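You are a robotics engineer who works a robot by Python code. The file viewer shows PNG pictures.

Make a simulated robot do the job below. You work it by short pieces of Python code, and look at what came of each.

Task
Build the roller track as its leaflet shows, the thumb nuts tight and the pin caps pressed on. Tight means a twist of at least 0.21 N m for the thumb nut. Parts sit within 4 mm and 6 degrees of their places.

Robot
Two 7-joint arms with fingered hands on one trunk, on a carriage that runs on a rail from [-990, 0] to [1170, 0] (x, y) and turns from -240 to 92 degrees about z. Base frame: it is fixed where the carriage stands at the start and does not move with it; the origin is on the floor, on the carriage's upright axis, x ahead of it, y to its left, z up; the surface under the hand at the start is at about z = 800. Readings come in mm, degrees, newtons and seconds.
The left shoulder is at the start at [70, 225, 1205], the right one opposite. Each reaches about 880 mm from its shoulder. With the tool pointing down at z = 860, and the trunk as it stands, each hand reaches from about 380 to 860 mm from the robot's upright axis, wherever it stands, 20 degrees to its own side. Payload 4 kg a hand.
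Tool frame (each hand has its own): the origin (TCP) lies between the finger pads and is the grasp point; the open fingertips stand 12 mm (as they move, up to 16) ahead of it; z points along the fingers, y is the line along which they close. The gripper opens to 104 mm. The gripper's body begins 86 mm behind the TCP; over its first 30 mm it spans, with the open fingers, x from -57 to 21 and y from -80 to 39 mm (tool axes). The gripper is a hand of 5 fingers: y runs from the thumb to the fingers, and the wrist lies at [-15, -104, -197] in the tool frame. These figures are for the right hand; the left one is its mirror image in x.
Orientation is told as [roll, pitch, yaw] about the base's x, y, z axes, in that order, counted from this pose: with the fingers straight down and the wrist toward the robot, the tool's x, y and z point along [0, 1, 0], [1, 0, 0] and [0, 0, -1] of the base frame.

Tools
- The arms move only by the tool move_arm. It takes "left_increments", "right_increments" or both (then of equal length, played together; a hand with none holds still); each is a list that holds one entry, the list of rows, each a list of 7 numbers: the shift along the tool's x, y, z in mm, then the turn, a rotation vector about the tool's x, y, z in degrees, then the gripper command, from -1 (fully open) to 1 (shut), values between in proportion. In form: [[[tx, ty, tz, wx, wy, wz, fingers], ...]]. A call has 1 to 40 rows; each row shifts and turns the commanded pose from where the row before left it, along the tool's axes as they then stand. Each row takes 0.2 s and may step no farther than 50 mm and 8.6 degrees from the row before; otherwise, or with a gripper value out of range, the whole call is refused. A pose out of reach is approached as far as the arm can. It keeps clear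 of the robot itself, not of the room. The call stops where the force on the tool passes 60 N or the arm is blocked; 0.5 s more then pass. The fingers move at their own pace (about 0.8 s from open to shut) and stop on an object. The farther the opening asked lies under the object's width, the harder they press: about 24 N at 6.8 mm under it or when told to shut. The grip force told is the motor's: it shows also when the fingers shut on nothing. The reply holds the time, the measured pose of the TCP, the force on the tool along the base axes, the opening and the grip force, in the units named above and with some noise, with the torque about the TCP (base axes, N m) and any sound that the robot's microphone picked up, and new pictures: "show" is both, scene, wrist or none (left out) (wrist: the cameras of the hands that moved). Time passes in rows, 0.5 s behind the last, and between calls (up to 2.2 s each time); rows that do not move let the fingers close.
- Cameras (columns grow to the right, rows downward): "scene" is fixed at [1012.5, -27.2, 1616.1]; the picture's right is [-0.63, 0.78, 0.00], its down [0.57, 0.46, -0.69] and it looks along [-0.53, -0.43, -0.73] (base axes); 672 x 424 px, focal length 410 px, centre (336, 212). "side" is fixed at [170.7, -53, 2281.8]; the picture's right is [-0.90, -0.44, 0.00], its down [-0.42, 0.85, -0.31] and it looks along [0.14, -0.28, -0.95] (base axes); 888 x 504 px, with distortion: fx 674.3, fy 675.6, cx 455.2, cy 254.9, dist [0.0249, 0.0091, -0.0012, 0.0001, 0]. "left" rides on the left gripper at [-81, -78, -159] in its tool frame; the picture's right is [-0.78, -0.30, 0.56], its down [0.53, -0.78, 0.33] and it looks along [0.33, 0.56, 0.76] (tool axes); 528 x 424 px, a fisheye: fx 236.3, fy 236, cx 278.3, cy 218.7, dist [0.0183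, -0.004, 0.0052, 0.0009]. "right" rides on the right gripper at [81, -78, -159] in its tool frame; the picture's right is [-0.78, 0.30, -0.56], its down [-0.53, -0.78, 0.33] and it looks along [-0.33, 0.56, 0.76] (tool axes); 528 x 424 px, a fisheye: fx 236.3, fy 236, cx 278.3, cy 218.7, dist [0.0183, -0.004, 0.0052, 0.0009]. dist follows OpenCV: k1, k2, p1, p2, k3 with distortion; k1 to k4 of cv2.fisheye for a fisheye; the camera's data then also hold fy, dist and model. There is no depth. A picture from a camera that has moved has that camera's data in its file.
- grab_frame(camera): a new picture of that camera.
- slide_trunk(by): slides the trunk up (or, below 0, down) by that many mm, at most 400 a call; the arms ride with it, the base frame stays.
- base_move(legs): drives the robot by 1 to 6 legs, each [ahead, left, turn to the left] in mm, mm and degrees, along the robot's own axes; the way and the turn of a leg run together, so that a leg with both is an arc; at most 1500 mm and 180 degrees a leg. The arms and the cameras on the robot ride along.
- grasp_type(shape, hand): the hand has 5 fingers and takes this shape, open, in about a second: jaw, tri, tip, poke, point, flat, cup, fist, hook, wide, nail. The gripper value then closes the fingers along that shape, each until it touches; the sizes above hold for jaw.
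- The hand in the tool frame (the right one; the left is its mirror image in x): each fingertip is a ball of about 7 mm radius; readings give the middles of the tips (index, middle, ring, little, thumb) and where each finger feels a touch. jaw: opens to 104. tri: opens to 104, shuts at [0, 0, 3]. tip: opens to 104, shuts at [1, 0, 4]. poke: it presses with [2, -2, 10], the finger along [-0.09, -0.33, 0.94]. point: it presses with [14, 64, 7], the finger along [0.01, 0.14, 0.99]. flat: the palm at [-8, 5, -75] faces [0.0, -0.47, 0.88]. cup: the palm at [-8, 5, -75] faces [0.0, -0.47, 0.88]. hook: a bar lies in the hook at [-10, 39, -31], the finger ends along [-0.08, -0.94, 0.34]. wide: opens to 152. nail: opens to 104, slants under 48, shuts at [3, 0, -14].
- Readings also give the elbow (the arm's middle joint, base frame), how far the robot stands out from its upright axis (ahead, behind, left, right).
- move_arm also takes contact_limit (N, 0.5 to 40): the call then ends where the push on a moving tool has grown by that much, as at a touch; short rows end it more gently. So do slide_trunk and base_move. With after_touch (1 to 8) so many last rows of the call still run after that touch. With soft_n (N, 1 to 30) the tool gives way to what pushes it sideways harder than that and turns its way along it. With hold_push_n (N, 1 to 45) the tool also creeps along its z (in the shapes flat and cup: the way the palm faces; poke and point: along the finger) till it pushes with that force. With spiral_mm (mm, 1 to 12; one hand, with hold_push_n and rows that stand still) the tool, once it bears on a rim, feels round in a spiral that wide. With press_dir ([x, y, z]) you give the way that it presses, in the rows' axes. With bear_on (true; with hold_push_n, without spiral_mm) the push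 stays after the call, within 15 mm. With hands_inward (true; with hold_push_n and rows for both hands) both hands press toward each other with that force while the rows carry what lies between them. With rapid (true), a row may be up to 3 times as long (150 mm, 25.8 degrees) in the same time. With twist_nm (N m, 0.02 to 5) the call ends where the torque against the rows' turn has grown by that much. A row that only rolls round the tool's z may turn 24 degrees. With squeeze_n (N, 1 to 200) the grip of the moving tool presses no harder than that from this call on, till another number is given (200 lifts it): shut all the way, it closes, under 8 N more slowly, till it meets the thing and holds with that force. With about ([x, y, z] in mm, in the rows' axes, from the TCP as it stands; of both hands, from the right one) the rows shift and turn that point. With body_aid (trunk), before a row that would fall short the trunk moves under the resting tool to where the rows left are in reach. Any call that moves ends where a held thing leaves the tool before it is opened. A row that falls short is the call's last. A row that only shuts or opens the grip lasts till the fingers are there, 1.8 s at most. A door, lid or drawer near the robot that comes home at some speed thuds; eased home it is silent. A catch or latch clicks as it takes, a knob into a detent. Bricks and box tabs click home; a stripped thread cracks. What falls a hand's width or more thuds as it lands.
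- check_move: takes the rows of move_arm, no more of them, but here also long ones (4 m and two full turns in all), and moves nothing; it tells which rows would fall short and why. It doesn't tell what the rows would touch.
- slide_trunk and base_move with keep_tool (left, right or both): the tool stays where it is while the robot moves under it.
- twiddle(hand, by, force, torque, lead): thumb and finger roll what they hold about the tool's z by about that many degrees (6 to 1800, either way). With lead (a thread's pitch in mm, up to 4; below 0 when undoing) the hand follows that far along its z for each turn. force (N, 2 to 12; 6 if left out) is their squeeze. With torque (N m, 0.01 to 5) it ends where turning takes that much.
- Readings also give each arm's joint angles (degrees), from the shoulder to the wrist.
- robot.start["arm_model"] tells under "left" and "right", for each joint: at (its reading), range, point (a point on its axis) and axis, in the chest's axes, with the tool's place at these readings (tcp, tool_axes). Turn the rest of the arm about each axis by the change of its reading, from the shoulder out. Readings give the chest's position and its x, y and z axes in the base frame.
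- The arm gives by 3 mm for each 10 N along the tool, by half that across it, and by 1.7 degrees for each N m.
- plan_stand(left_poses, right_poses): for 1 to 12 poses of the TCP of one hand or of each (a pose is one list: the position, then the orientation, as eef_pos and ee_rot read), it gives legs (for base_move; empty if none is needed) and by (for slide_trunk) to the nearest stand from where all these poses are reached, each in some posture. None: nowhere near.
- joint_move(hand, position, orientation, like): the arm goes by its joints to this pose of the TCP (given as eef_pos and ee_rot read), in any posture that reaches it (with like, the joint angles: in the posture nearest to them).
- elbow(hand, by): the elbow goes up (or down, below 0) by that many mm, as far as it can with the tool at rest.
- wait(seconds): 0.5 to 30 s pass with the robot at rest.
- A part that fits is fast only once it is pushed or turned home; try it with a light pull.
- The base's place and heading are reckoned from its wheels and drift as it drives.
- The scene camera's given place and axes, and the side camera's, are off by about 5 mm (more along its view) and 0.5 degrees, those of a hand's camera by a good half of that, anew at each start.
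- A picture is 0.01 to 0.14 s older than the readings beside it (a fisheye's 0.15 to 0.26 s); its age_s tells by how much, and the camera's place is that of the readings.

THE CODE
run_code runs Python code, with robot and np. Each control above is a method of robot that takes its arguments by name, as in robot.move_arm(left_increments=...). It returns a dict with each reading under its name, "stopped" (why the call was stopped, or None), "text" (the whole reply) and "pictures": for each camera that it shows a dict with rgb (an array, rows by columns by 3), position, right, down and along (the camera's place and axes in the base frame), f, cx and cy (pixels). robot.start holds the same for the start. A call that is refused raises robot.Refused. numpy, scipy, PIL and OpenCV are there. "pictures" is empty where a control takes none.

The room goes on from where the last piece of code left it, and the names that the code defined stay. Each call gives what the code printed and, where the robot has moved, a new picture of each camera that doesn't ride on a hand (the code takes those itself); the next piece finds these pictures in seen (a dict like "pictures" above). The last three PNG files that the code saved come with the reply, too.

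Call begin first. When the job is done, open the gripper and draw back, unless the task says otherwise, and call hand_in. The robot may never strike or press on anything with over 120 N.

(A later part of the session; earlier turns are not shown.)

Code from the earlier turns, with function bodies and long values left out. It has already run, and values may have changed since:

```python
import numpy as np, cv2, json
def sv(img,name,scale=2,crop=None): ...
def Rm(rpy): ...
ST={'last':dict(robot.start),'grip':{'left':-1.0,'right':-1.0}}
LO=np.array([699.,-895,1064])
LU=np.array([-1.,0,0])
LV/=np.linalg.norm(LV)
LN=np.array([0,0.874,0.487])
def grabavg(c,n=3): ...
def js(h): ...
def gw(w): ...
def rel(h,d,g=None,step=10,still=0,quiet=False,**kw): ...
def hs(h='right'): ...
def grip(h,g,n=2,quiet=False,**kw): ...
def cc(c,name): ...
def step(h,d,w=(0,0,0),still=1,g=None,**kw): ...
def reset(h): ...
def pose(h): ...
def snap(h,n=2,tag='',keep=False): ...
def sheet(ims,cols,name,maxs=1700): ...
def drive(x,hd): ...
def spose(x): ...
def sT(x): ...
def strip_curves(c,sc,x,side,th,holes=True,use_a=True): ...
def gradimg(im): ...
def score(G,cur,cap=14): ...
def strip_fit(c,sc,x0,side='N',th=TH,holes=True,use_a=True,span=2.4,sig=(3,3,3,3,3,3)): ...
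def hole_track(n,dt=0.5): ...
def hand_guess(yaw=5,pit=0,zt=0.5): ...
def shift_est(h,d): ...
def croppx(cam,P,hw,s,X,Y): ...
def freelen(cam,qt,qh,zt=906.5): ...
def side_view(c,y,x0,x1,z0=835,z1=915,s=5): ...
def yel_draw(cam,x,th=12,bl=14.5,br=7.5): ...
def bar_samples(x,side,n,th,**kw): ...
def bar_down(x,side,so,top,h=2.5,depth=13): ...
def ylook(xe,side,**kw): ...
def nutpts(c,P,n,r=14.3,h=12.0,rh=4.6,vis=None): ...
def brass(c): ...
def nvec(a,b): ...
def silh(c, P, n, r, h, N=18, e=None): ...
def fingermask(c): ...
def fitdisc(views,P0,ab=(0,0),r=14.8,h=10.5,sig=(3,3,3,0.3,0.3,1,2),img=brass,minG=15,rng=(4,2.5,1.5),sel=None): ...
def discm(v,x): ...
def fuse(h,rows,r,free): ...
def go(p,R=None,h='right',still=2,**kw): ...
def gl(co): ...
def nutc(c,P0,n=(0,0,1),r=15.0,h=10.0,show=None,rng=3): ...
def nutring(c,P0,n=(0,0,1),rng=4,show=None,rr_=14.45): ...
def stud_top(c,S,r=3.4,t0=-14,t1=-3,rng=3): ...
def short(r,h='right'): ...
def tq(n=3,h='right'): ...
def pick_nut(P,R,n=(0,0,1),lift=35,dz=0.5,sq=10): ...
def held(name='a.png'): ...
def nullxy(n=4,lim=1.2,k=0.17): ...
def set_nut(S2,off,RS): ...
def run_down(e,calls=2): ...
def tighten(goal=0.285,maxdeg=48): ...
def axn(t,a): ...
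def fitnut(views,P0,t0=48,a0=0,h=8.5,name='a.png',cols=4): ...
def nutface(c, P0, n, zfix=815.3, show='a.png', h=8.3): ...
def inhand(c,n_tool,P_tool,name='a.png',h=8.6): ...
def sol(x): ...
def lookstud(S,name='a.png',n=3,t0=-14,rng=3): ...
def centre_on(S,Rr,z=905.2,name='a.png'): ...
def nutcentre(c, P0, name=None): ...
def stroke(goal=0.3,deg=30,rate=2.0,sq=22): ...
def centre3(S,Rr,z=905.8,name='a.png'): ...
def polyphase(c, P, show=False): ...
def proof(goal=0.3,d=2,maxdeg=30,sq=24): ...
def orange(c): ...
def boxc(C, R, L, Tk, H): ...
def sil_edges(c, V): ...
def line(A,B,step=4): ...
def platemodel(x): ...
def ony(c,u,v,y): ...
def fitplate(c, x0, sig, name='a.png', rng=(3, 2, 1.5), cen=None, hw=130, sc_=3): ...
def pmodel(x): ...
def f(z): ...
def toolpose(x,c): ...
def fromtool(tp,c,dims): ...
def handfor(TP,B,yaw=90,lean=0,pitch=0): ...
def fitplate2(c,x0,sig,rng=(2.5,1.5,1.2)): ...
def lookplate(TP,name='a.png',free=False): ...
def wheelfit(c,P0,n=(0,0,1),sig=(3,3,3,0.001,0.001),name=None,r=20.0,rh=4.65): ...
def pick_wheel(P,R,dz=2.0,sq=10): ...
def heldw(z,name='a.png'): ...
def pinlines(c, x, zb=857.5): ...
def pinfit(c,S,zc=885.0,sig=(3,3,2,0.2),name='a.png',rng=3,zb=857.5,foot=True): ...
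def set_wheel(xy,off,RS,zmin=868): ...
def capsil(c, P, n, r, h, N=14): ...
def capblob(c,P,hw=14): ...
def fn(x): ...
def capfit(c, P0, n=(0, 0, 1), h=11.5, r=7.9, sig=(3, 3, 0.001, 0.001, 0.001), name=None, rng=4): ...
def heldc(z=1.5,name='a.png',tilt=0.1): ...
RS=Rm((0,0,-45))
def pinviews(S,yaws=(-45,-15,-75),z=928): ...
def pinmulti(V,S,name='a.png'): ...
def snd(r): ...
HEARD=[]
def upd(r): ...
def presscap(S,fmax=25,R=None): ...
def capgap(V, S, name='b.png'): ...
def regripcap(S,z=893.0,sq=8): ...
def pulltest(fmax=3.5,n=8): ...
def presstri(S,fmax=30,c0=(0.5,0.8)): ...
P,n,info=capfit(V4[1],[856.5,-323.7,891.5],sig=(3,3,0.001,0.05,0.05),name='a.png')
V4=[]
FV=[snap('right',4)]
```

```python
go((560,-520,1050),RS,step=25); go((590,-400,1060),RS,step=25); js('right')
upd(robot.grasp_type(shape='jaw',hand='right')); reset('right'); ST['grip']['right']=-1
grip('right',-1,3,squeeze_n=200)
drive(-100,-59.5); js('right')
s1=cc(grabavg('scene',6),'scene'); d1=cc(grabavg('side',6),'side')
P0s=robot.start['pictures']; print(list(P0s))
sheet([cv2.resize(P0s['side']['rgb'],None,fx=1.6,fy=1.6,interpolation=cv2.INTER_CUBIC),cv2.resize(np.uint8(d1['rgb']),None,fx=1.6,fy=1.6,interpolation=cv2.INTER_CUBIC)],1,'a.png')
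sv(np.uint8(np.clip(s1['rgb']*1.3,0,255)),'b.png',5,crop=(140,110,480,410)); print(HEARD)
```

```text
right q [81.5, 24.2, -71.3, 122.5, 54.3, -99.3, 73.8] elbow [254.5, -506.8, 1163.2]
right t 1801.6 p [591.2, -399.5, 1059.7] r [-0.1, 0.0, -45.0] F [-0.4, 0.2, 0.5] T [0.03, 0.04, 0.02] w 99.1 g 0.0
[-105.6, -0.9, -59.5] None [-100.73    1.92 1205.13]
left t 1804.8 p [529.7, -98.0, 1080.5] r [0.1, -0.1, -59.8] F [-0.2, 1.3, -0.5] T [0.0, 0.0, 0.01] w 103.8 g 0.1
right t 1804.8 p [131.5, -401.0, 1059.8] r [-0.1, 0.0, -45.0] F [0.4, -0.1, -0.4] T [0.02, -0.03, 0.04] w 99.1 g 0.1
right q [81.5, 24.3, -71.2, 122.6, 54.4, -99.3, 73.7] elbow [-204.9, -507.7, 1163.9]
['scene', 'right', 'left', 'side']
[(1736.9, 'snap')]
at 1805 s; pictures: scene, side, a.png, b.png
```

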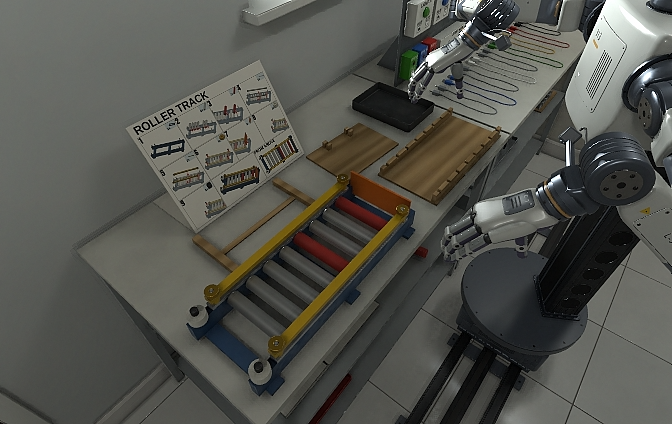

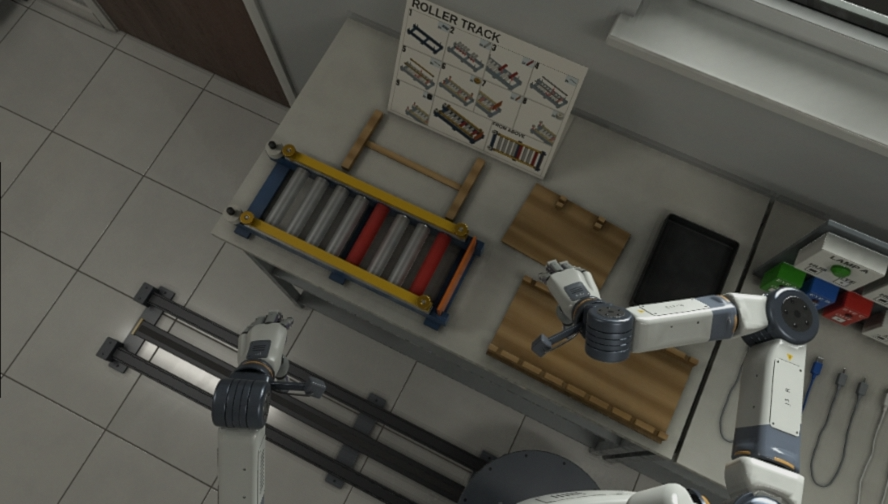

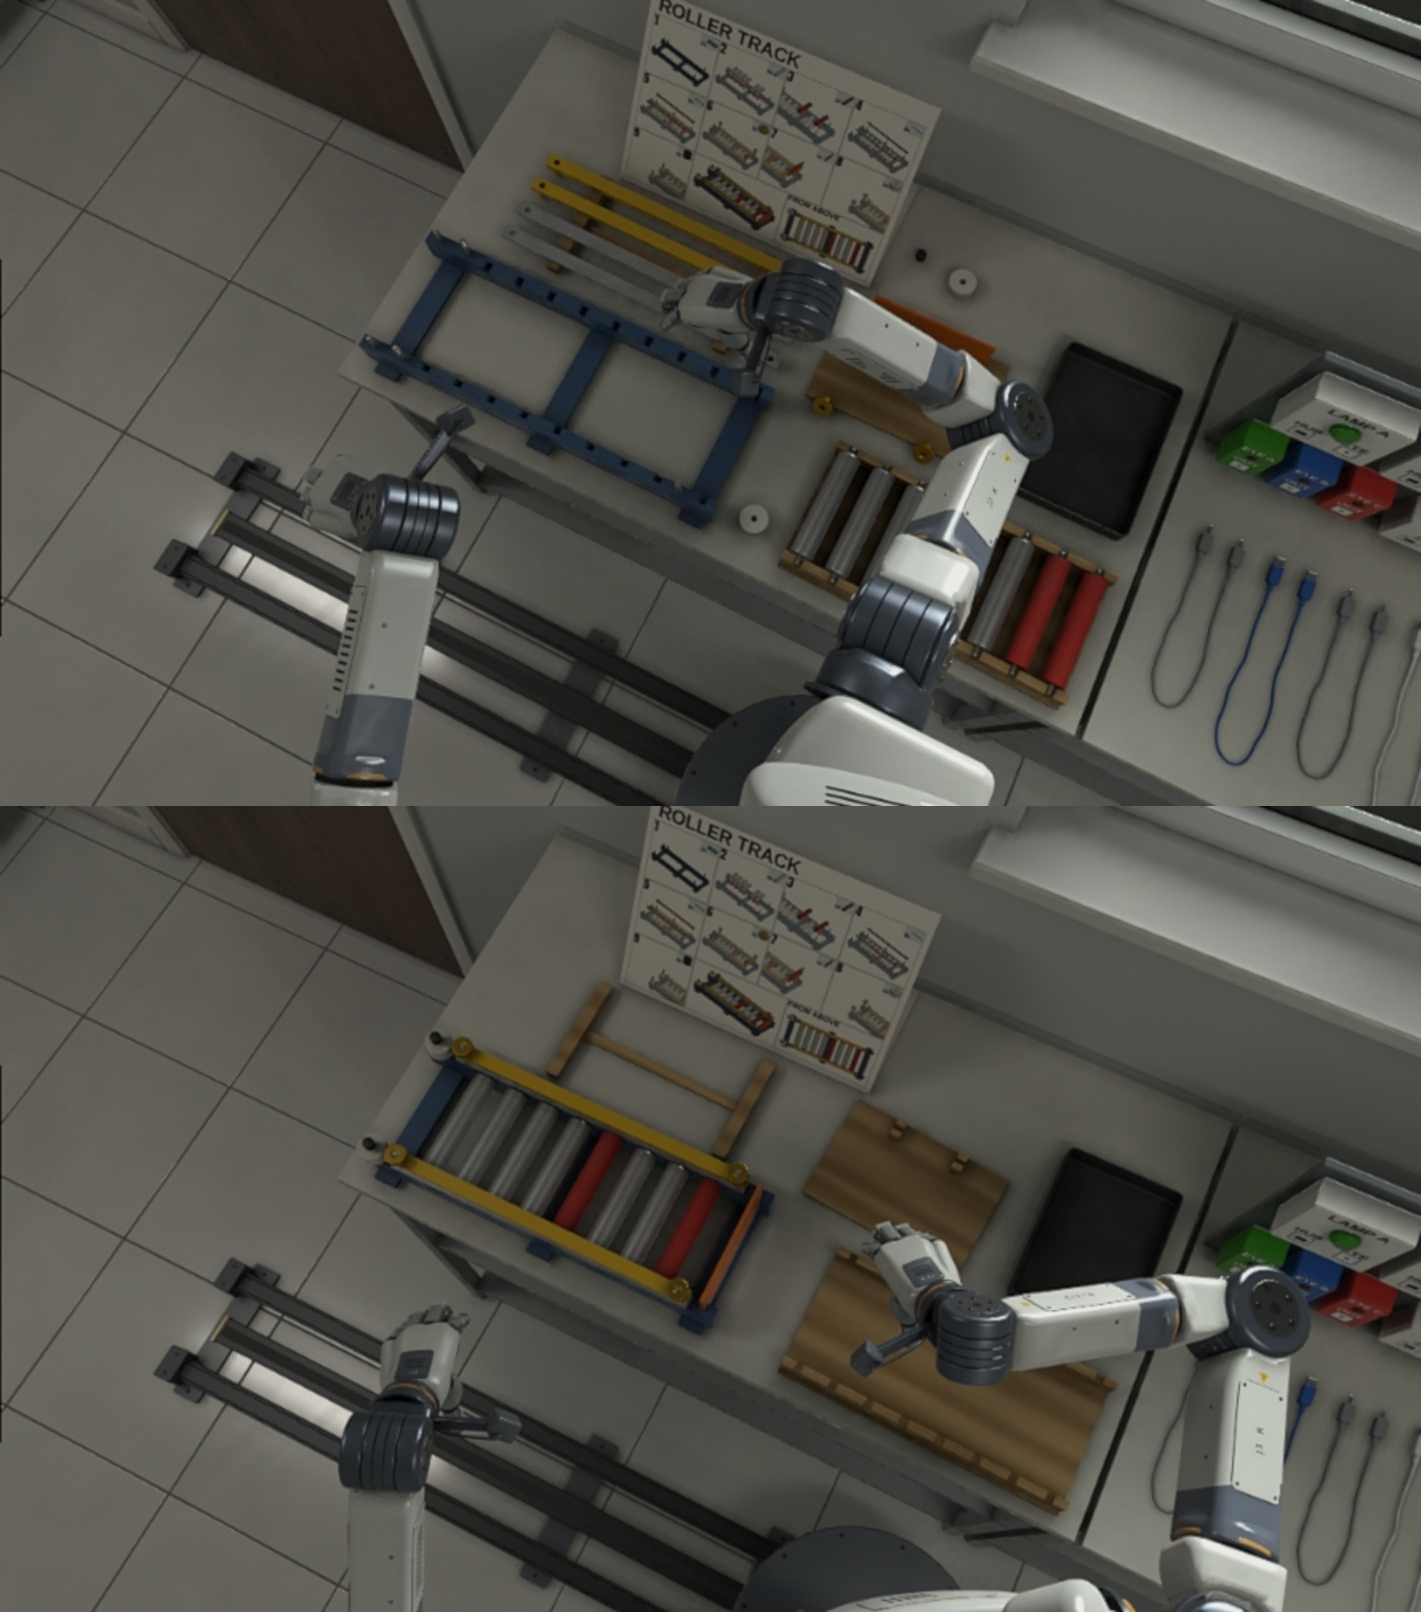

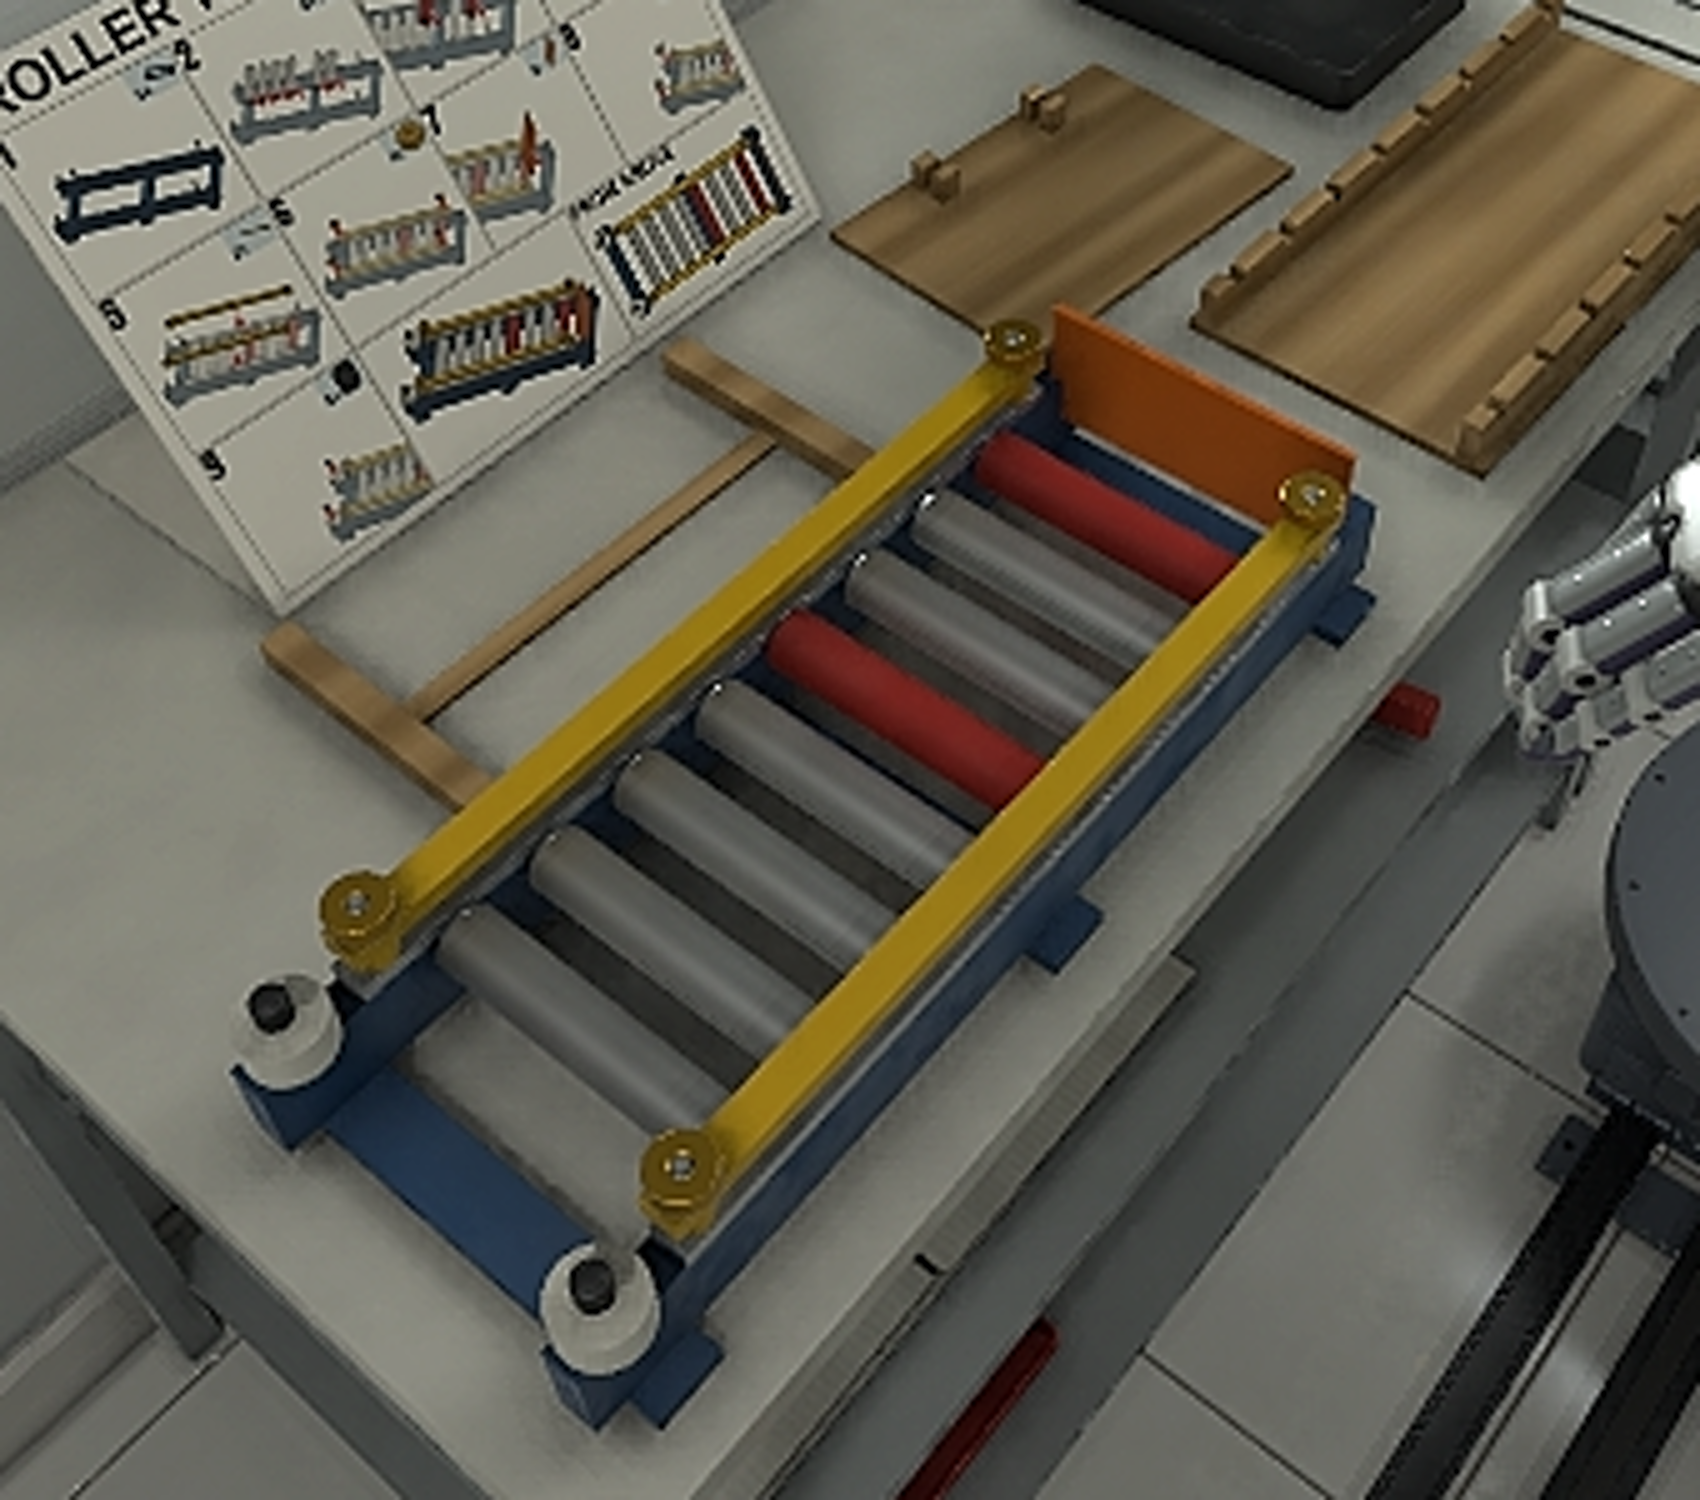

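Request:
hand_in()

```text
Handed in.
```

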